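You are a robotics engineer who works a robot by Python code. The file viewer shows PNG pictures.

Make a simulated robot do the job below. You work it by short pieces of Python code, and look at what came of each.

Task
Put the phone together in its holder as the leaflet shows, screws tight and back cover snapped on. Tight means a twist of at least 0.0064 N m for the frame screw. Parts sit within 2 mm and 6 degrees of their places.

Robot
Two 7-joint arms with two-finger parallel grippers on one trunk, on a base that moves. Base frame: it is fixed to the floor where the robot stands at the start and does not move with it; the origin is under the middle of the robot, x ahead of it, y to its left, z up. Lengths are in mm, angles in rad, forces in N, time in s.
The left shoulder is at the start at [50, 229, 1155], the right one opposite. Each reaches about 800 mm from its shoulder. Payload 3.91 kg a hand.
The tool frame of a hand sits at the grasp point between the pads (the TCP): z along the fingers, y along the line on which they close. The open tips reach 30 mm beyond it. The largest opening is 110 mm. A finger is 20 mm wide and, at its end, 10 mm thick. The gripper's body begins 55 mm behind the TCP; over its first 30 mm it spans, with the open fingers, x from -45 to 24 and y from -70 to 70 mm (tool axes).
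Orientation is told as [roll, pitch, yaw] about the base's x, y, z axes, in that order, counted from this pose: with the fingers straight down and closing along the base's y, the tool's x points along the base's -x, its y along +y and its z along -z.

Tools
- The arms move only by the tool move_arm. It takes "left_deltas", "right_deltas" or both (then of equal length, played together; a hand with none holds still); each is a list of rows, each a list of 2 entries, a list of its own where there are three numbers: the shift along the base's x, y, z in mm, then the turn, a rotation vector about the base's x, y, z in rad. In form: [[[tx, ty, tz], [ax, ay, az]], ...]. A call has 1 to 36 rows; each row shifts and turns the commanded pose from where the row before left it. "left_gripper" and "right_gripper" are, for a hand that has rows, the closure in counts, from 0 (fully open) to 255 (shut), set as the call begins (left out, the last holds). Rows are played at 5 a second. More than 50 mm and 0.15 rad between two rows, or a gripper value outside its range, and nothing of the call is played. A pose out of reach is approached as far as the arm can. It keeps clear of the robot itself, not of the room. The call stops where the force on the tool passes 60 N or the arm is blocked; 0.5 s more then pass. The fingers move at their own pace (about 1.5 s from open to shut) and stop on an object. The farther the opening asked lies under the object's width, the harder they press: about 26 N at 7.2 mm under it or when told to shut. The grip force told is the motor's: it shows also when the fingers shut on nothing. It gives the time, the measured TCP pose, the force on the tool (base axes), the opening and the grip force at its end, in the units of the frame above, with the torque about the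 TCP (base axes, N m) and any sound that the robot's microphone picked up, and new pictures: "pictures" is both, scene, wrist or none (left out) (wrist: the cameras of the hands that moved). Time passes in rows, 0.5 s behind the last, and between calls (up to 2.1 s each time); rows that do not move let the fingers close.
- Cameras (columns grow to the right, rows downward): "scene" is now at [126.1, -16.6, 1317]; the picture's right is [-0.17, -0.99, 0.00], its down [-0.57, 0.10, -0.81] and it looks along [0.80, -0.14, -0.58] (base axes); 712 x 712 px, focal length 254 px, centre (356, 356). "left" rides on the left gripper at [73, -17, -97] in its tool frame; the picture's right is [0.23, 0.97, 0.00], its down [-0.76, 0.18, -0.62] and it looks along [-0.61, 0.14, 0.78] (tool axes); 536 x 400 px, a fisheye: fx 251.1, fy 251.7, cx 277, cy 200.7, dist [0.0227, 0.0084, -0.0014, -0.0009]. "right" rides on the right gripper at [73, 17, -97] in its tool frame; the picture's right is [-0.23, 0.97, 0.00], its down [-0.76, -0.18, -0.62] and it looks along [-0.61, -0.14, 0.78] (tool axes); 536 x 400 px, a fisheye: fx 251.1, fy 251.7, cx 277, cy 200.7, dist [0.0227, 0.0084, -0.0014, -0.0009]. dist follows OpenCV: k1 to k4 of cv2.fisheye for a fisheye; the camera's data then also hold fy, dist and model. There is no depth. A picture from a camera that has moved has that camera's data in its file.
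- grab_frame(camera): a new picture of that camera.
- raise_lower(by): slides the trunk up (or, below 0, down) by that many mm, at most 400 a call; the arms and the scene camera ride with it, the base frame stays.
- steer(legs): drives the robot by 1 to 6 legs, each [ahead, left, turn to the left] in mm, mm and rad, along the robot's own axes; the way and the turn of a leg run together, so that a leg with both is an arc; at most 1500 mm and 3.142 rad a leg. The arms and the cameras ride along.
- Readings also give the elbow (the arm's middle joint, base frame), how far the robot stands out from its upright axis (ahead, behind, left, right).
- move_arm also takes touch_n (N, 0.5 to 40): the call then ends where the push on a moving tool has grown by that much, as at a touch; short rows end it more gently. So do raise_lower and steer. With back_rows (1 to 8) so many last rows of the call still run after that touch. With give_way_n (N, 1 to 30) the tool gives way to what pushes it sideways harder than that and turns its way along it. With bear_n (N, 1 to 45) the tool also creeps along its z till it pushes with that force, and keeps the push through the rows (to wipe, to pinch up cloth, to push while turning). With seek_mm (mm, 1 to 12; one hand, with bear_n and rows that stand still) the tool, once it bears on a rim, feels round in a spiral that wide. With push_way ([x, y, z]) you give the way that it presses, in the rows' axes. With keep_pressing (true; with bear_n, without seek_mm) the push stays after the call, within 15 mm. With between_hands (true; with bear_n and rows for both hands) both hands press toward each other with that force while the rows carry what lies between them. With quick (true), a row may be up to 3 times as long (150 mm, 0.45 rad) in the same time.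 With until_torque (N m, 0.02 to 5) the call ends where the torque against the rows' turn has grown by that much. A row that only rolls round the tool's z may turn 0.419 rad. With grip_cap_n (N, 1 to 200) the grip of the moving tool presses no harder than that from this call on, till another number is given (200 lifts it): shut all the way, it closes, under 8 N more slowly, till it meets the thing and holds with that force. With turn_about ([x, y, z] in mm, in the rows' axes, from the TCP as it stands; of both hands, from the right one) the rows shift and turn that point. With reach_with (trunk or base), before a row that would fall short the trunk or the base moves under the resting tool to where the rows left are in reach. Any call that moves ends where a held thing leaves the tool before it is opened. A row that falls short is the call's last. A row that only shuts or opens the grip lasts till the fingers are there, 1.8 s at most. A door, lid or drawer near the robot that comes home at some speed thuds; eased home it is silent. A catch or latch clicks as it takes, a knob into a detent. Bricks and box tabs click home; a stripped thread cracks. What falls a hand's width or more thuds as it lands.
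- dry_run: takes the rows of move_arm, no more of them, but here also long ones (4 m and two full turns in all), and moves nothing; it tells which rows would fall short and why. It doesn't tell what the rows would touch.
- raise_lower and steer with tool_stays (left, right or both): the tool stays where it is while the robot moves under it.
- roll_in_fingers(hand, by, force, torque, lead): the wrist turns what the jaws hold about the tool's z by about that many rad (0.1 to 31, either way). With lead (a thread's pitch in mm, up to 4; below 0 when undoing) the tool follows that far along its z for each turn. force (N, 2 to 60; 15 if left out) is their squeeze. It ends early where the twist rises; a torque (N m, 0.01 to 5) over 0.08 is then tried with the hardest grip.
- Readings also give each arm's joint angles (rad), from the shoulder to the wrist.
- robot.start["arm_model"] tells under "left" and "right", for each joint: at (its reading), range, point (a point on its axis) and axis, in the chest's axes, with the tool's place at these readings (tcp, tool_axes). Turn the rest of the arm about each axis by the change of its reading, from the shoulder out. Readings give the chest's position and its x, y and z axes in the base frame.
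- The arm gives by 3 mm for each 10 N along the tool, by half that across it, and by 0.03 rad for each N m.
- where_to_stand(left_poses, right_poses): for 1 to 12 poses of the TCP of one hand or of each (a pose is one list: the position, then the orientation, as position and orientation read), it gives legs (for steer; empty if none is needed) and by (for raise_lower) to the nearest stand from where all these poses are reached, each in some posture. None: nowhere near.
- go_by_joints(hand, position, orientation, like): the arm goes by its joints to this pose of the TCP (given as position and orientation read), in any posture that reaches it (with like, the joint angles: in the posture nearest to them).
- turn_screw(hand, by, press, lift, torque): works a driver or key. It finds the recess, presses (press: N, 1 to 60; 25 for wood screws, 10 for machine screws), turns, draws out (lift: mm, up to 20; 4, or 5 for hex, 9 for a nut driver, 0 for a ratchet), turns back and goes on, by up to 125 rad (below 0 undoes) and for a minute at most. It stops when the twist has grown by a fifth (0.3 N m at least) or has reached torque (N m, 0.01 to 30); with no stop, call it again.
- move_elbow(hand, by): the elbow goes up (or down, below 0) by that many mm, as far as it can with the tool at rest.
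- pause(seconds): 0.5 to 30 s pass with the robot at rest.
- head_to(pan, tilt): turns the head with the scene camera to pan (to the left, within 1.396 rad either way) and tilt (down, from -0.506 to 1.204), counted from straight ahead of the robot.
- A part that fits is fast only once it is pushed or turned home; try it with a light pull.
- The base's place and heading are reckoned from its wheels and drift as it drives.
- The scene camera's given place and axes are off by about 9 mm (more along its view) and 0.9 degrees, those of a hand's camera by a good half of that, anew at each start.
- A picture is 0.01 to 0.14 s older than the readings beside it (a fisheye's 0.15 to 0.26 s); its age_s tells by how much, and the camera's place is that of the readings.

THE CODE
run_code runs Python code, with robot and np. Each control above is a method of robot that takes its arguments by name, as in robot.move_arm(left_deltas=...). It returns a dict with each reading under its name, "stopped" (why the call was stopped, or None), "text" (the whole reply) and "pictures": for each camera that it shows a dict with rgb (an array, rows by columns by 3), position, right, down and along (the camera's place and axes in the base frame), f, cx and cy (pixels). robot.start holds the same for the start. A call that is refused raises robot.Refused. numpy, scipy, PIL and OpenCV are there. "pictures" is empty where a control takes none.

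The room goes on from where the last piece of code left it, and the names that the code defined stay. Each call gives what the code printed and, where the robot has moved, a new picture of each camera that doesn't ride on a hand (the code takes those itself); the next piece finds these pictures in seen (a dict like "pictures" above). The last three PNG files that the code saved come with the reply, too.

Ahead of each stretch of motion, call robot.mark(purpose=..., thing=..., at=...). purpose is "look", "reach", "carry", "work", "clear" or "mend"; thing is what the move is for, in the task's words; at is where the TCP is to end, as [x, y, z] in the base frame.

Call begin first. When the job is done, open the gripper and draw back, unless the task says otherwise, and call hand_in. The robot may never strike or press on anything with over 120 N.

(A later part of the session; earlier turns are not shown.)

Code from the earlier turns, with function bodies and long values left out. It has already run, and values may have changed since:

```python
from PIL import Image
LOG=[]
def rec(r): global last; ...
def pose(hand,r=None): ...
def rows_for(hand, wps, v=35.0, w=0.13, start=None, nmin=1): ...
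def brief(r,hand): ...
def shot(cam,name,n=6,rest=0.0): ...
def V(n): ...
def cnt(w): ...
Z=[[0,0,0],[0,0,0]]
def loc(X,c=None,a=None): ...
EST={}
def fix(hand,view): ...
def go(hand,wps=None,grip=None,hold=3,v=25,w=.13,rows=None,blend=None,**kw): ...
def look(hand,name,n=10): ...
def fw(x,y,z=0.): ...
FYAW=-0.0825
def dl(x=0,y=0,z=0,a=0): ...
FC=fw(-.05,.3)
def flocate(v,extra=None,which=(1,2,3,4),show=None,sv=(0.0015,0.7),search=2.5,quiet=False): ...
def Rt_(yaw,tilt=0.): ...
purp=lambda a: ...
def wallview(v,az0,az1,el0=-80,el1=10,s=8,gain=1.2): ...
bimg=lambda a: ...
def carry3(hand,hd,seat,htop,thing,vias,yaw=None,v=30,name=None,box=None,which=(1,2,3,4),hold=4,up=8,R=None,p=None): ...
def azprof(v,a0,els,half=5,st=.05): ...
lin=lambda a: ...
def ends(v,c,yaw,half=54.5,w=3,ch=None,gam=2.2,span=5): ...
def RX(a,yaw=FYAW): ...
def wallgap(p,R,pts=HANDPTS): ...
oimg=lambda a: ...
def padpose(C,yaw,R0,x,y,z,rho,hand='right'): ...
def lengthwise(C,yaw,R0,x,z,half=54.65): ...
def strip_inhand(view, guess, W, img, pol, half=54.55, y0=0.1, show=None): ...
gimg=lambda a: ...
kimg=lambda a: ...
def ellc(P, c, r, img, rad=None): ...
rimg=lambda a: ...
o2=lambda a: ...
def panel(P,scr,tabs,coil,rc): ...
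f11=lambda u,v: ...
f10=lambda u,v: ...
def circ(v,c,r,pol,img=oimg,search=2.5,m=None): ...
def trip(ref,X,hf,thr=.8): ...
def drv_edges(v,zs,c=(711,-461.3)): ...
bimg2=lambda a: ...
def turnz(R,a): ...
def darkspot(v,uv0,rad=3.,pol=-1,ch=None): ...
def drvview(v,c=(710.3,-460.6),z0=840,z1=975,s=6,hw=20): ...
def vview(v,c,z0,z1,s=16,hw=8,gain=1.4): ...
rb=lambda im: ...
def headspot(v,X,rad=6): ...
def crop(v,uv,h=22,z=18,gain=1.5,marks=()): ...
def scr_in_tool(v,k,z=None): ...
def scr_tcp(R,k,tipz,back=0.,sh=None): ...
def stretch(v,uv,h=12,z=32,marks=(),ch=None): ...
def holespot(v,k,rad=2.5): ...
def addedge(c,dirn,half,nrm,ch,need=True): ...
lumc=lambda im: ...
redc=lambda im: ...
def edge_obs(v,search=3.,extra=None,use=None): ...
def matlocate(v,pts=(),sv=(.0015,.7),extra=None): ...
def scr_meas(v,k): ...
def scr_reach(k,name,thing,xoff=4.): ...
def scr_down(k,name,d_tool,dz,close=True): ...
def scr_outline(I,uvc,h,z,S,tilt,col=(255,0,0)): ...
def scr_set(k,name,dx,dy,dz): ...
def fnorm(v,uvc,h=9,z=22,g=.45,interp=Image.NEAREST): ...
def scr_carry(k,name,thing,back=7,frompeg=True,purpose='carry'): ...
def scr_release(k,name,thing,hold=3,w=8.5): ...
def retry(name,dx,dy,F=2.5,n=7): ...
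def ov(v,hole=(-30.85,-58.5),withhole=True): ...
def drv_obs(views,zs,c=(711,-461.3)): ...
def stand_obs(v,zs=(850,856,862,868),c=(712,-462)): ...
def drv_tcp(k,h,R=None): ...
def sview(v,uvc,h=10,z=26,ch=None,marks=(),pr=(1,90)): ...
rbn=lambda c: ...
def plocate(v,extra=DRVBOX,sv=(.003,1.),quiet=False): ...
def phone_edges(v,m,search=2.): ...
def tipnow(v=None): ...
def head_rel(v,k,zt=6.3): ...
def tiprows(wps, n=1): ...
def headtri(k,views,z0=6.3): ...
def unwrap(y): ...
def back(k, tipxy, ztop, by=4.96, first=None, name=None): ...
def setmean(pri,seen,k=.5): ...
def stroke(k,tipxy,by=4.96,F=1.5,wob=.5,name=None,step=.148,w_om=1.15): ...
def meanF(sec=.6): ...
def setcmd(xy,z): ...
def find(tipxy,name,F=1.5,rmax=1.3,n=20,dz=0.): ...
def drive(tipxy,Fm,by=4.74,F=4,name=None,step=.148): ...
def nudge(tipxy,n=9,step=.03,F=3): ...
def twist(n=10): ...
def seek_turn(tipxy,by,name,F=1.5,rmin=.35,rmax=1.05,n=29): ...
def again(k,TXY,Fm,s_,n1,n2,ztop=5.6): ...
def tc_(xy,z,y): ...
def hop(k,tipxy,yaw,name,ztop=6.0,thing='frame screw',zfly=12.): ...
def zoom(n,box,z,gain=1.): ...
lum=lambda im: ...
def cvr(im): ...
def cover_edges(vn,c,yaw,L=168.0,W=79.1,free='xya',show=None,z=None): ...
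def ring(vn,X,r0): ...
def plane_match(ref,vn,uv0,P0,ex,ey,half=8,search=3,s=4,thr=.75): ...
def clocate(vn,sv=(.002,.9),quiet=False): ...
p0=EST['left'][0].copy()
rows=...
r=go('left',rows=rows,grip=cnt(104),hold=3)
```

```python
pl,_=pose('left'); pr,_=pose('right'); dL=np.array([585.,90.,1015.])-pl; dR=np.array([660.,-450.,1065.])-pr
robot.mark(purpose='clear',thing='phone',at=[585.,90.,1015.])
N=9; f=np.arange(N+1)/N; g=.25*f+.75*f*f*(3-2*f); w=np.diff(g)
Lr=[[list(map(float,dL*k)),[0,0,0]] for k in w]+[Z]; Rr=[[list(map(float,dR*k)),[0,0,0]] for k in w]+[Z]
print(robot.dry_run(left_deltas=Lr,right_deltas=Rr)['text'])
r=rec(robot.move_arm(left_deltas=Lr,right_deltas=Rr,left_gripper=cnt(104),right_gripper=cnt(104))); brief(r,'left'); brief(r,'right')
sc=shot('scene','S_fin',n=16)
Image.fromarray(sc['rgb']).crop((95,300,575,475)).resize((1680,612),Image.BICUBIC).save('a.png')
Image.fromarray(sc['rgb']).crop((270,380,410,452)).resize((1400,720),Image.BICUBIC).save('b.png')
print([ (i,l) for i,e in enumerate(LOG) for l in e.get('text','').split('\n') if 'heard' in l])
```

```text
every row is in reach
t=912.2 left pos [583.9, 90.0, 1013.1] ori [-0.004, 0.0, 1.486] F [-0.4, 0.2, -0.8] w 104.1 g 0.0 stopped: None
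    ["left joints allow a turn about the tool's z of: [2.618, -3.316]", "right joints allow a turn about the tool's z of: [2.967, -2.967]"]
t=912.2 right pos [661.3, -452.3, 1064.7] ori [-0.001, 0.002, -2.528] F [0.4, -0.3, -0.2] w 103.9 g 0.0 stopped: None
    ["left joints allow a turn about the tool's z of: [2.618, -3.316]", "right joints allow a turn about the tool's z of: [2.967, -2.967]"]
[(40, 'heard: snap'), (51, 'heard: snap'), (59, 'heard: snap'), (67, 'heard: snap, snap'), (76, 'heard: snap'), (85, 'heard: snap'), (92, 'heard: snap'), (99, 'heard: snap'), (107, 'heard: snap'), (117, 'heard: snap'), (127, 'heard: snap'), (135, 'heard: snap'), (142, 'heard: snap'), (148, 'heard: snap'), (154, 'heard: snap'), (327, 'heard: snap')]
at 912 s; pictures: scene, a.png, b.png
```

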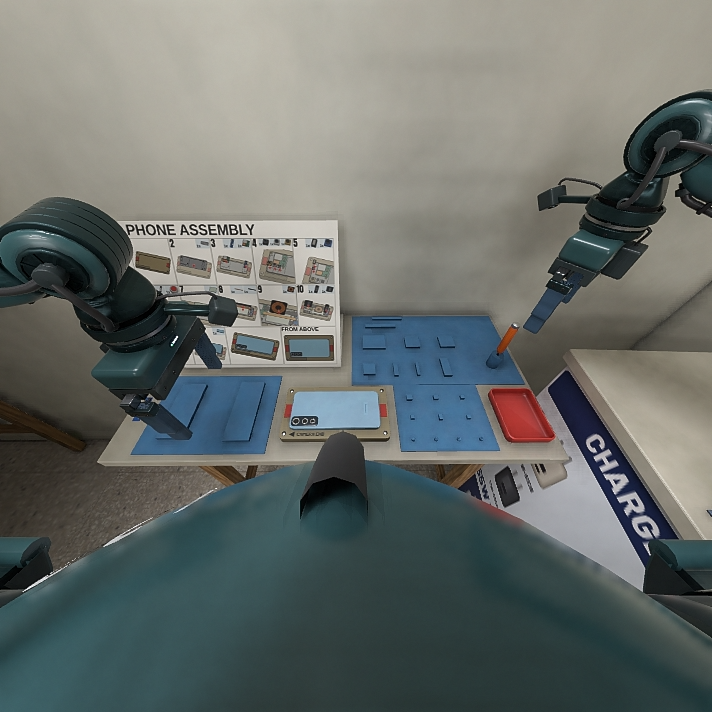

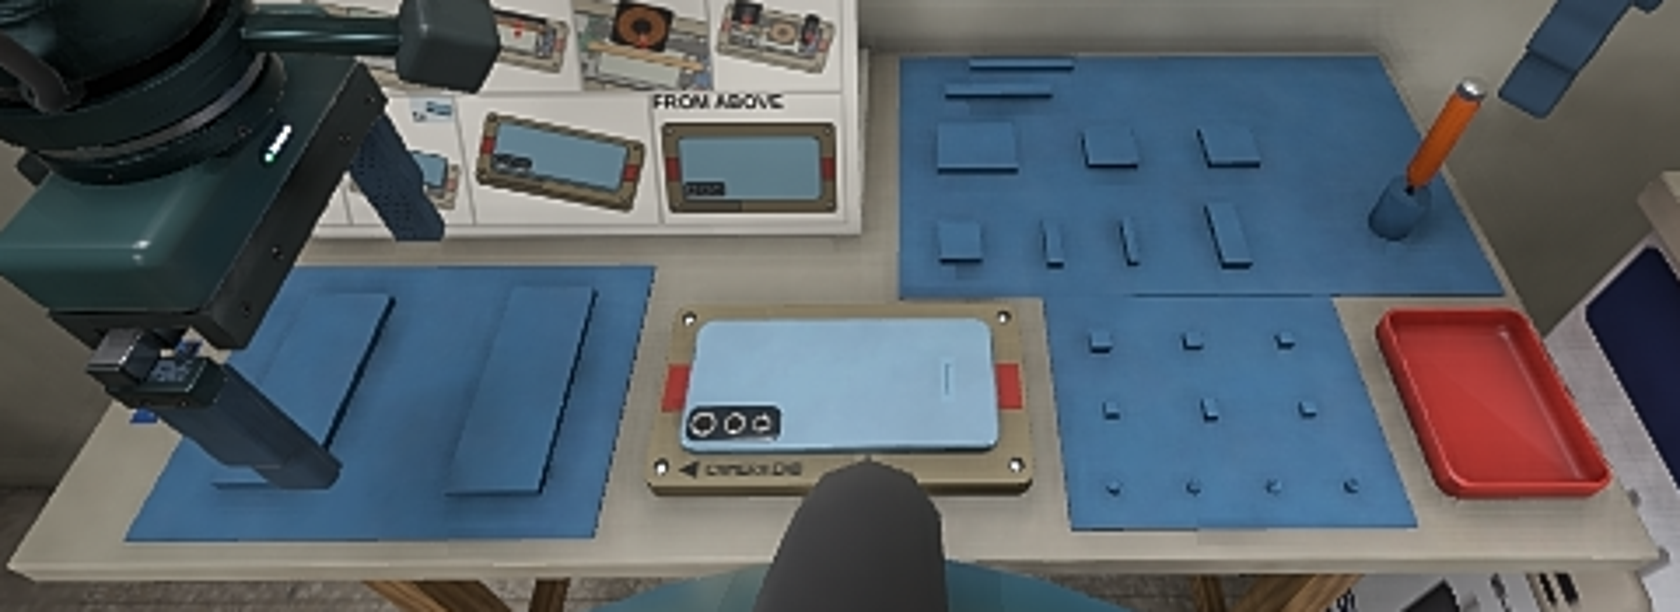

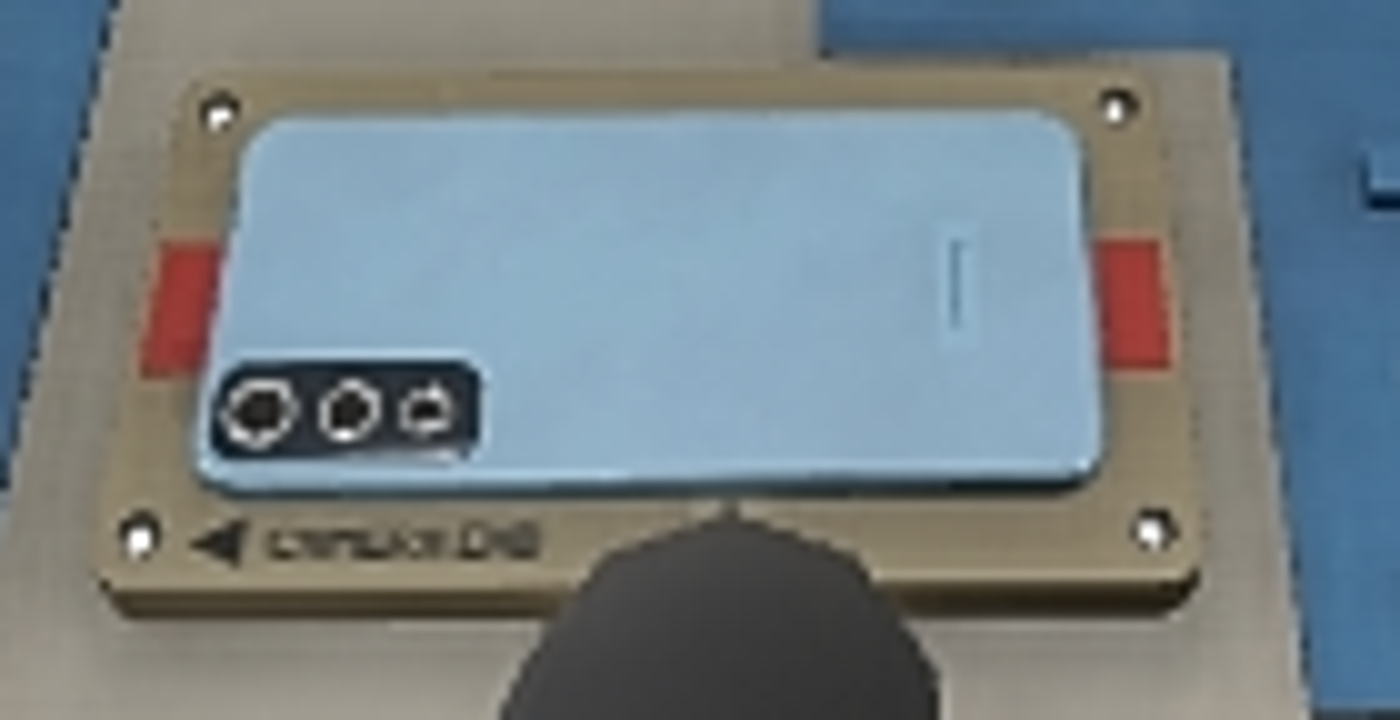

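```python
for i,e in enumerate(LOG):
    h=[l for l in e.get('text','').split('\n') if 'heard' in l]
    if h or 22<=i<=40:
        for hd in('left','right'):
            l=loc(np.array(e[hd+'_position']),FC,FYAW)
            if abs(l[0])<60 and abs(l[1])<100 and l[2]<60: print(i,e.get('time_s'),hd,np.round(l-[0,0,30],1),e[hd+'_gripper_width'],e[hd+'_force'],h)
```

```text
24 50.6 left [ 1.7 94.5 -1.5] 40.0 [0.6, 0.8, 3.8] []
25 52.1 left [ 1.7 94.  -1.5] 40.0 [-0.2, 0.3, 0.3] []
26 52.6 left [ 2.1 94.2 -1.5] 39.7 [-0.9, 0.2, 3.3] []
27 54.2 left [ 1.2 99.9 -2.1] 39.9 [-0.7, 1.3, 4.9] []
28 54.9 left [ 1.2 99.1 -1.5] 40.1 [-0.3, 0.0, 0.3] []
29 58.1 left [ 1.4 92.5 -2.2] 40.1 [-0.3, 0.3, -0.2] []
30 58.6 left [ 1.4 92.6 -2.2] 40.1 [-0.4, 0.4, -0.1] []
36 72.9 right [  6.7 -72.    2. ] 14.1 [0.1, 1.1, -0.1] []
37 75.0 right [  7.6 -73.   -1.2] 14.1 [0.9, -0.5, 0.8] []
38 75.5 right [  7.6 -73.   -1.2] 14.1 [-0.3, -0.4, 1.8] []
39 77.9 right [  7.  -75.3   7. ] 20.3 [-0.5, 0.5, -0.1] []
40 80.6 right [  7.6 -73.    2.8] 4.7 [-1.0, -0.6, 8.2] ['heard: snap']
51 102.7 right [13.  50.4  1.4] 2.4 [0.2, 0.4, 0.1] ['heard: snap']
59 123.4 right [-27.5  42.1   3.6] 0.3 [-0.7, -0.5, 1.6] ['heard: snap']
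67 143.6 right [-26.5  55.2   5.1] 0.1 [-0.4, -0.7, 2.4] ['heard: snap, snap']
76 164.0 right [-27.7  70.4   4.1] 2.8 [-0.2, 0.0, 0.8] ['heard: snap']
85 186.8 right [15.  78.5  2.2] 0.1 [0.1, -0.2, 1.1] ['heard: snap']
92 204.6 right [-4.5 78.8  2.4] 0.0 [0.3, -0.7, 1.2] ['heard: snap']
99 221.5 right [ -2.6 -59.5   1.6] 3.4 [-0.4, -0.3, 0.5] ['heard: snap']
107 241.4 right [-27.1 -76.2   1.9] 3.8 [-0.8, -0.7, 7.7] ['heard: snap']
117 264.3 right [  2.6 -13.5   3. ] 19.6 [-0.1, -0.1, 0.7] ['heard: snap']
127 292.8 right [  2.9 -16.6   2.6] 93.1 [-0.2, -0.5, 18.0] ['heard: snap']
135 316.5 right [ 22.7 -16.7   2.5] 94.5 [2.2, -3.9, 16.1] ['heard: snap']
142 334.5 right [  8.4 -12.9   3.5] 16.2 [0.5, 0.5, 1.4] ['heard: snap']
148 353.6 right [ -1.3 -69.9   3.8] 14.5 [-0.7, -0.5, 0.9] ['heard: snap']
154 369.9 right [ 5.6 52.2  4.8] 14.0 [1.0, -1.4, 0.0] ['heard: snap']
327 903.0 left [-0.5  0.9  1. ] 79.0 [0.7, -0.1, 0.1] ['heard: snap']
at 912 s; pictures: none, as the robot has not moved
```

Request:
hand_in()

```text
Handed in.
```

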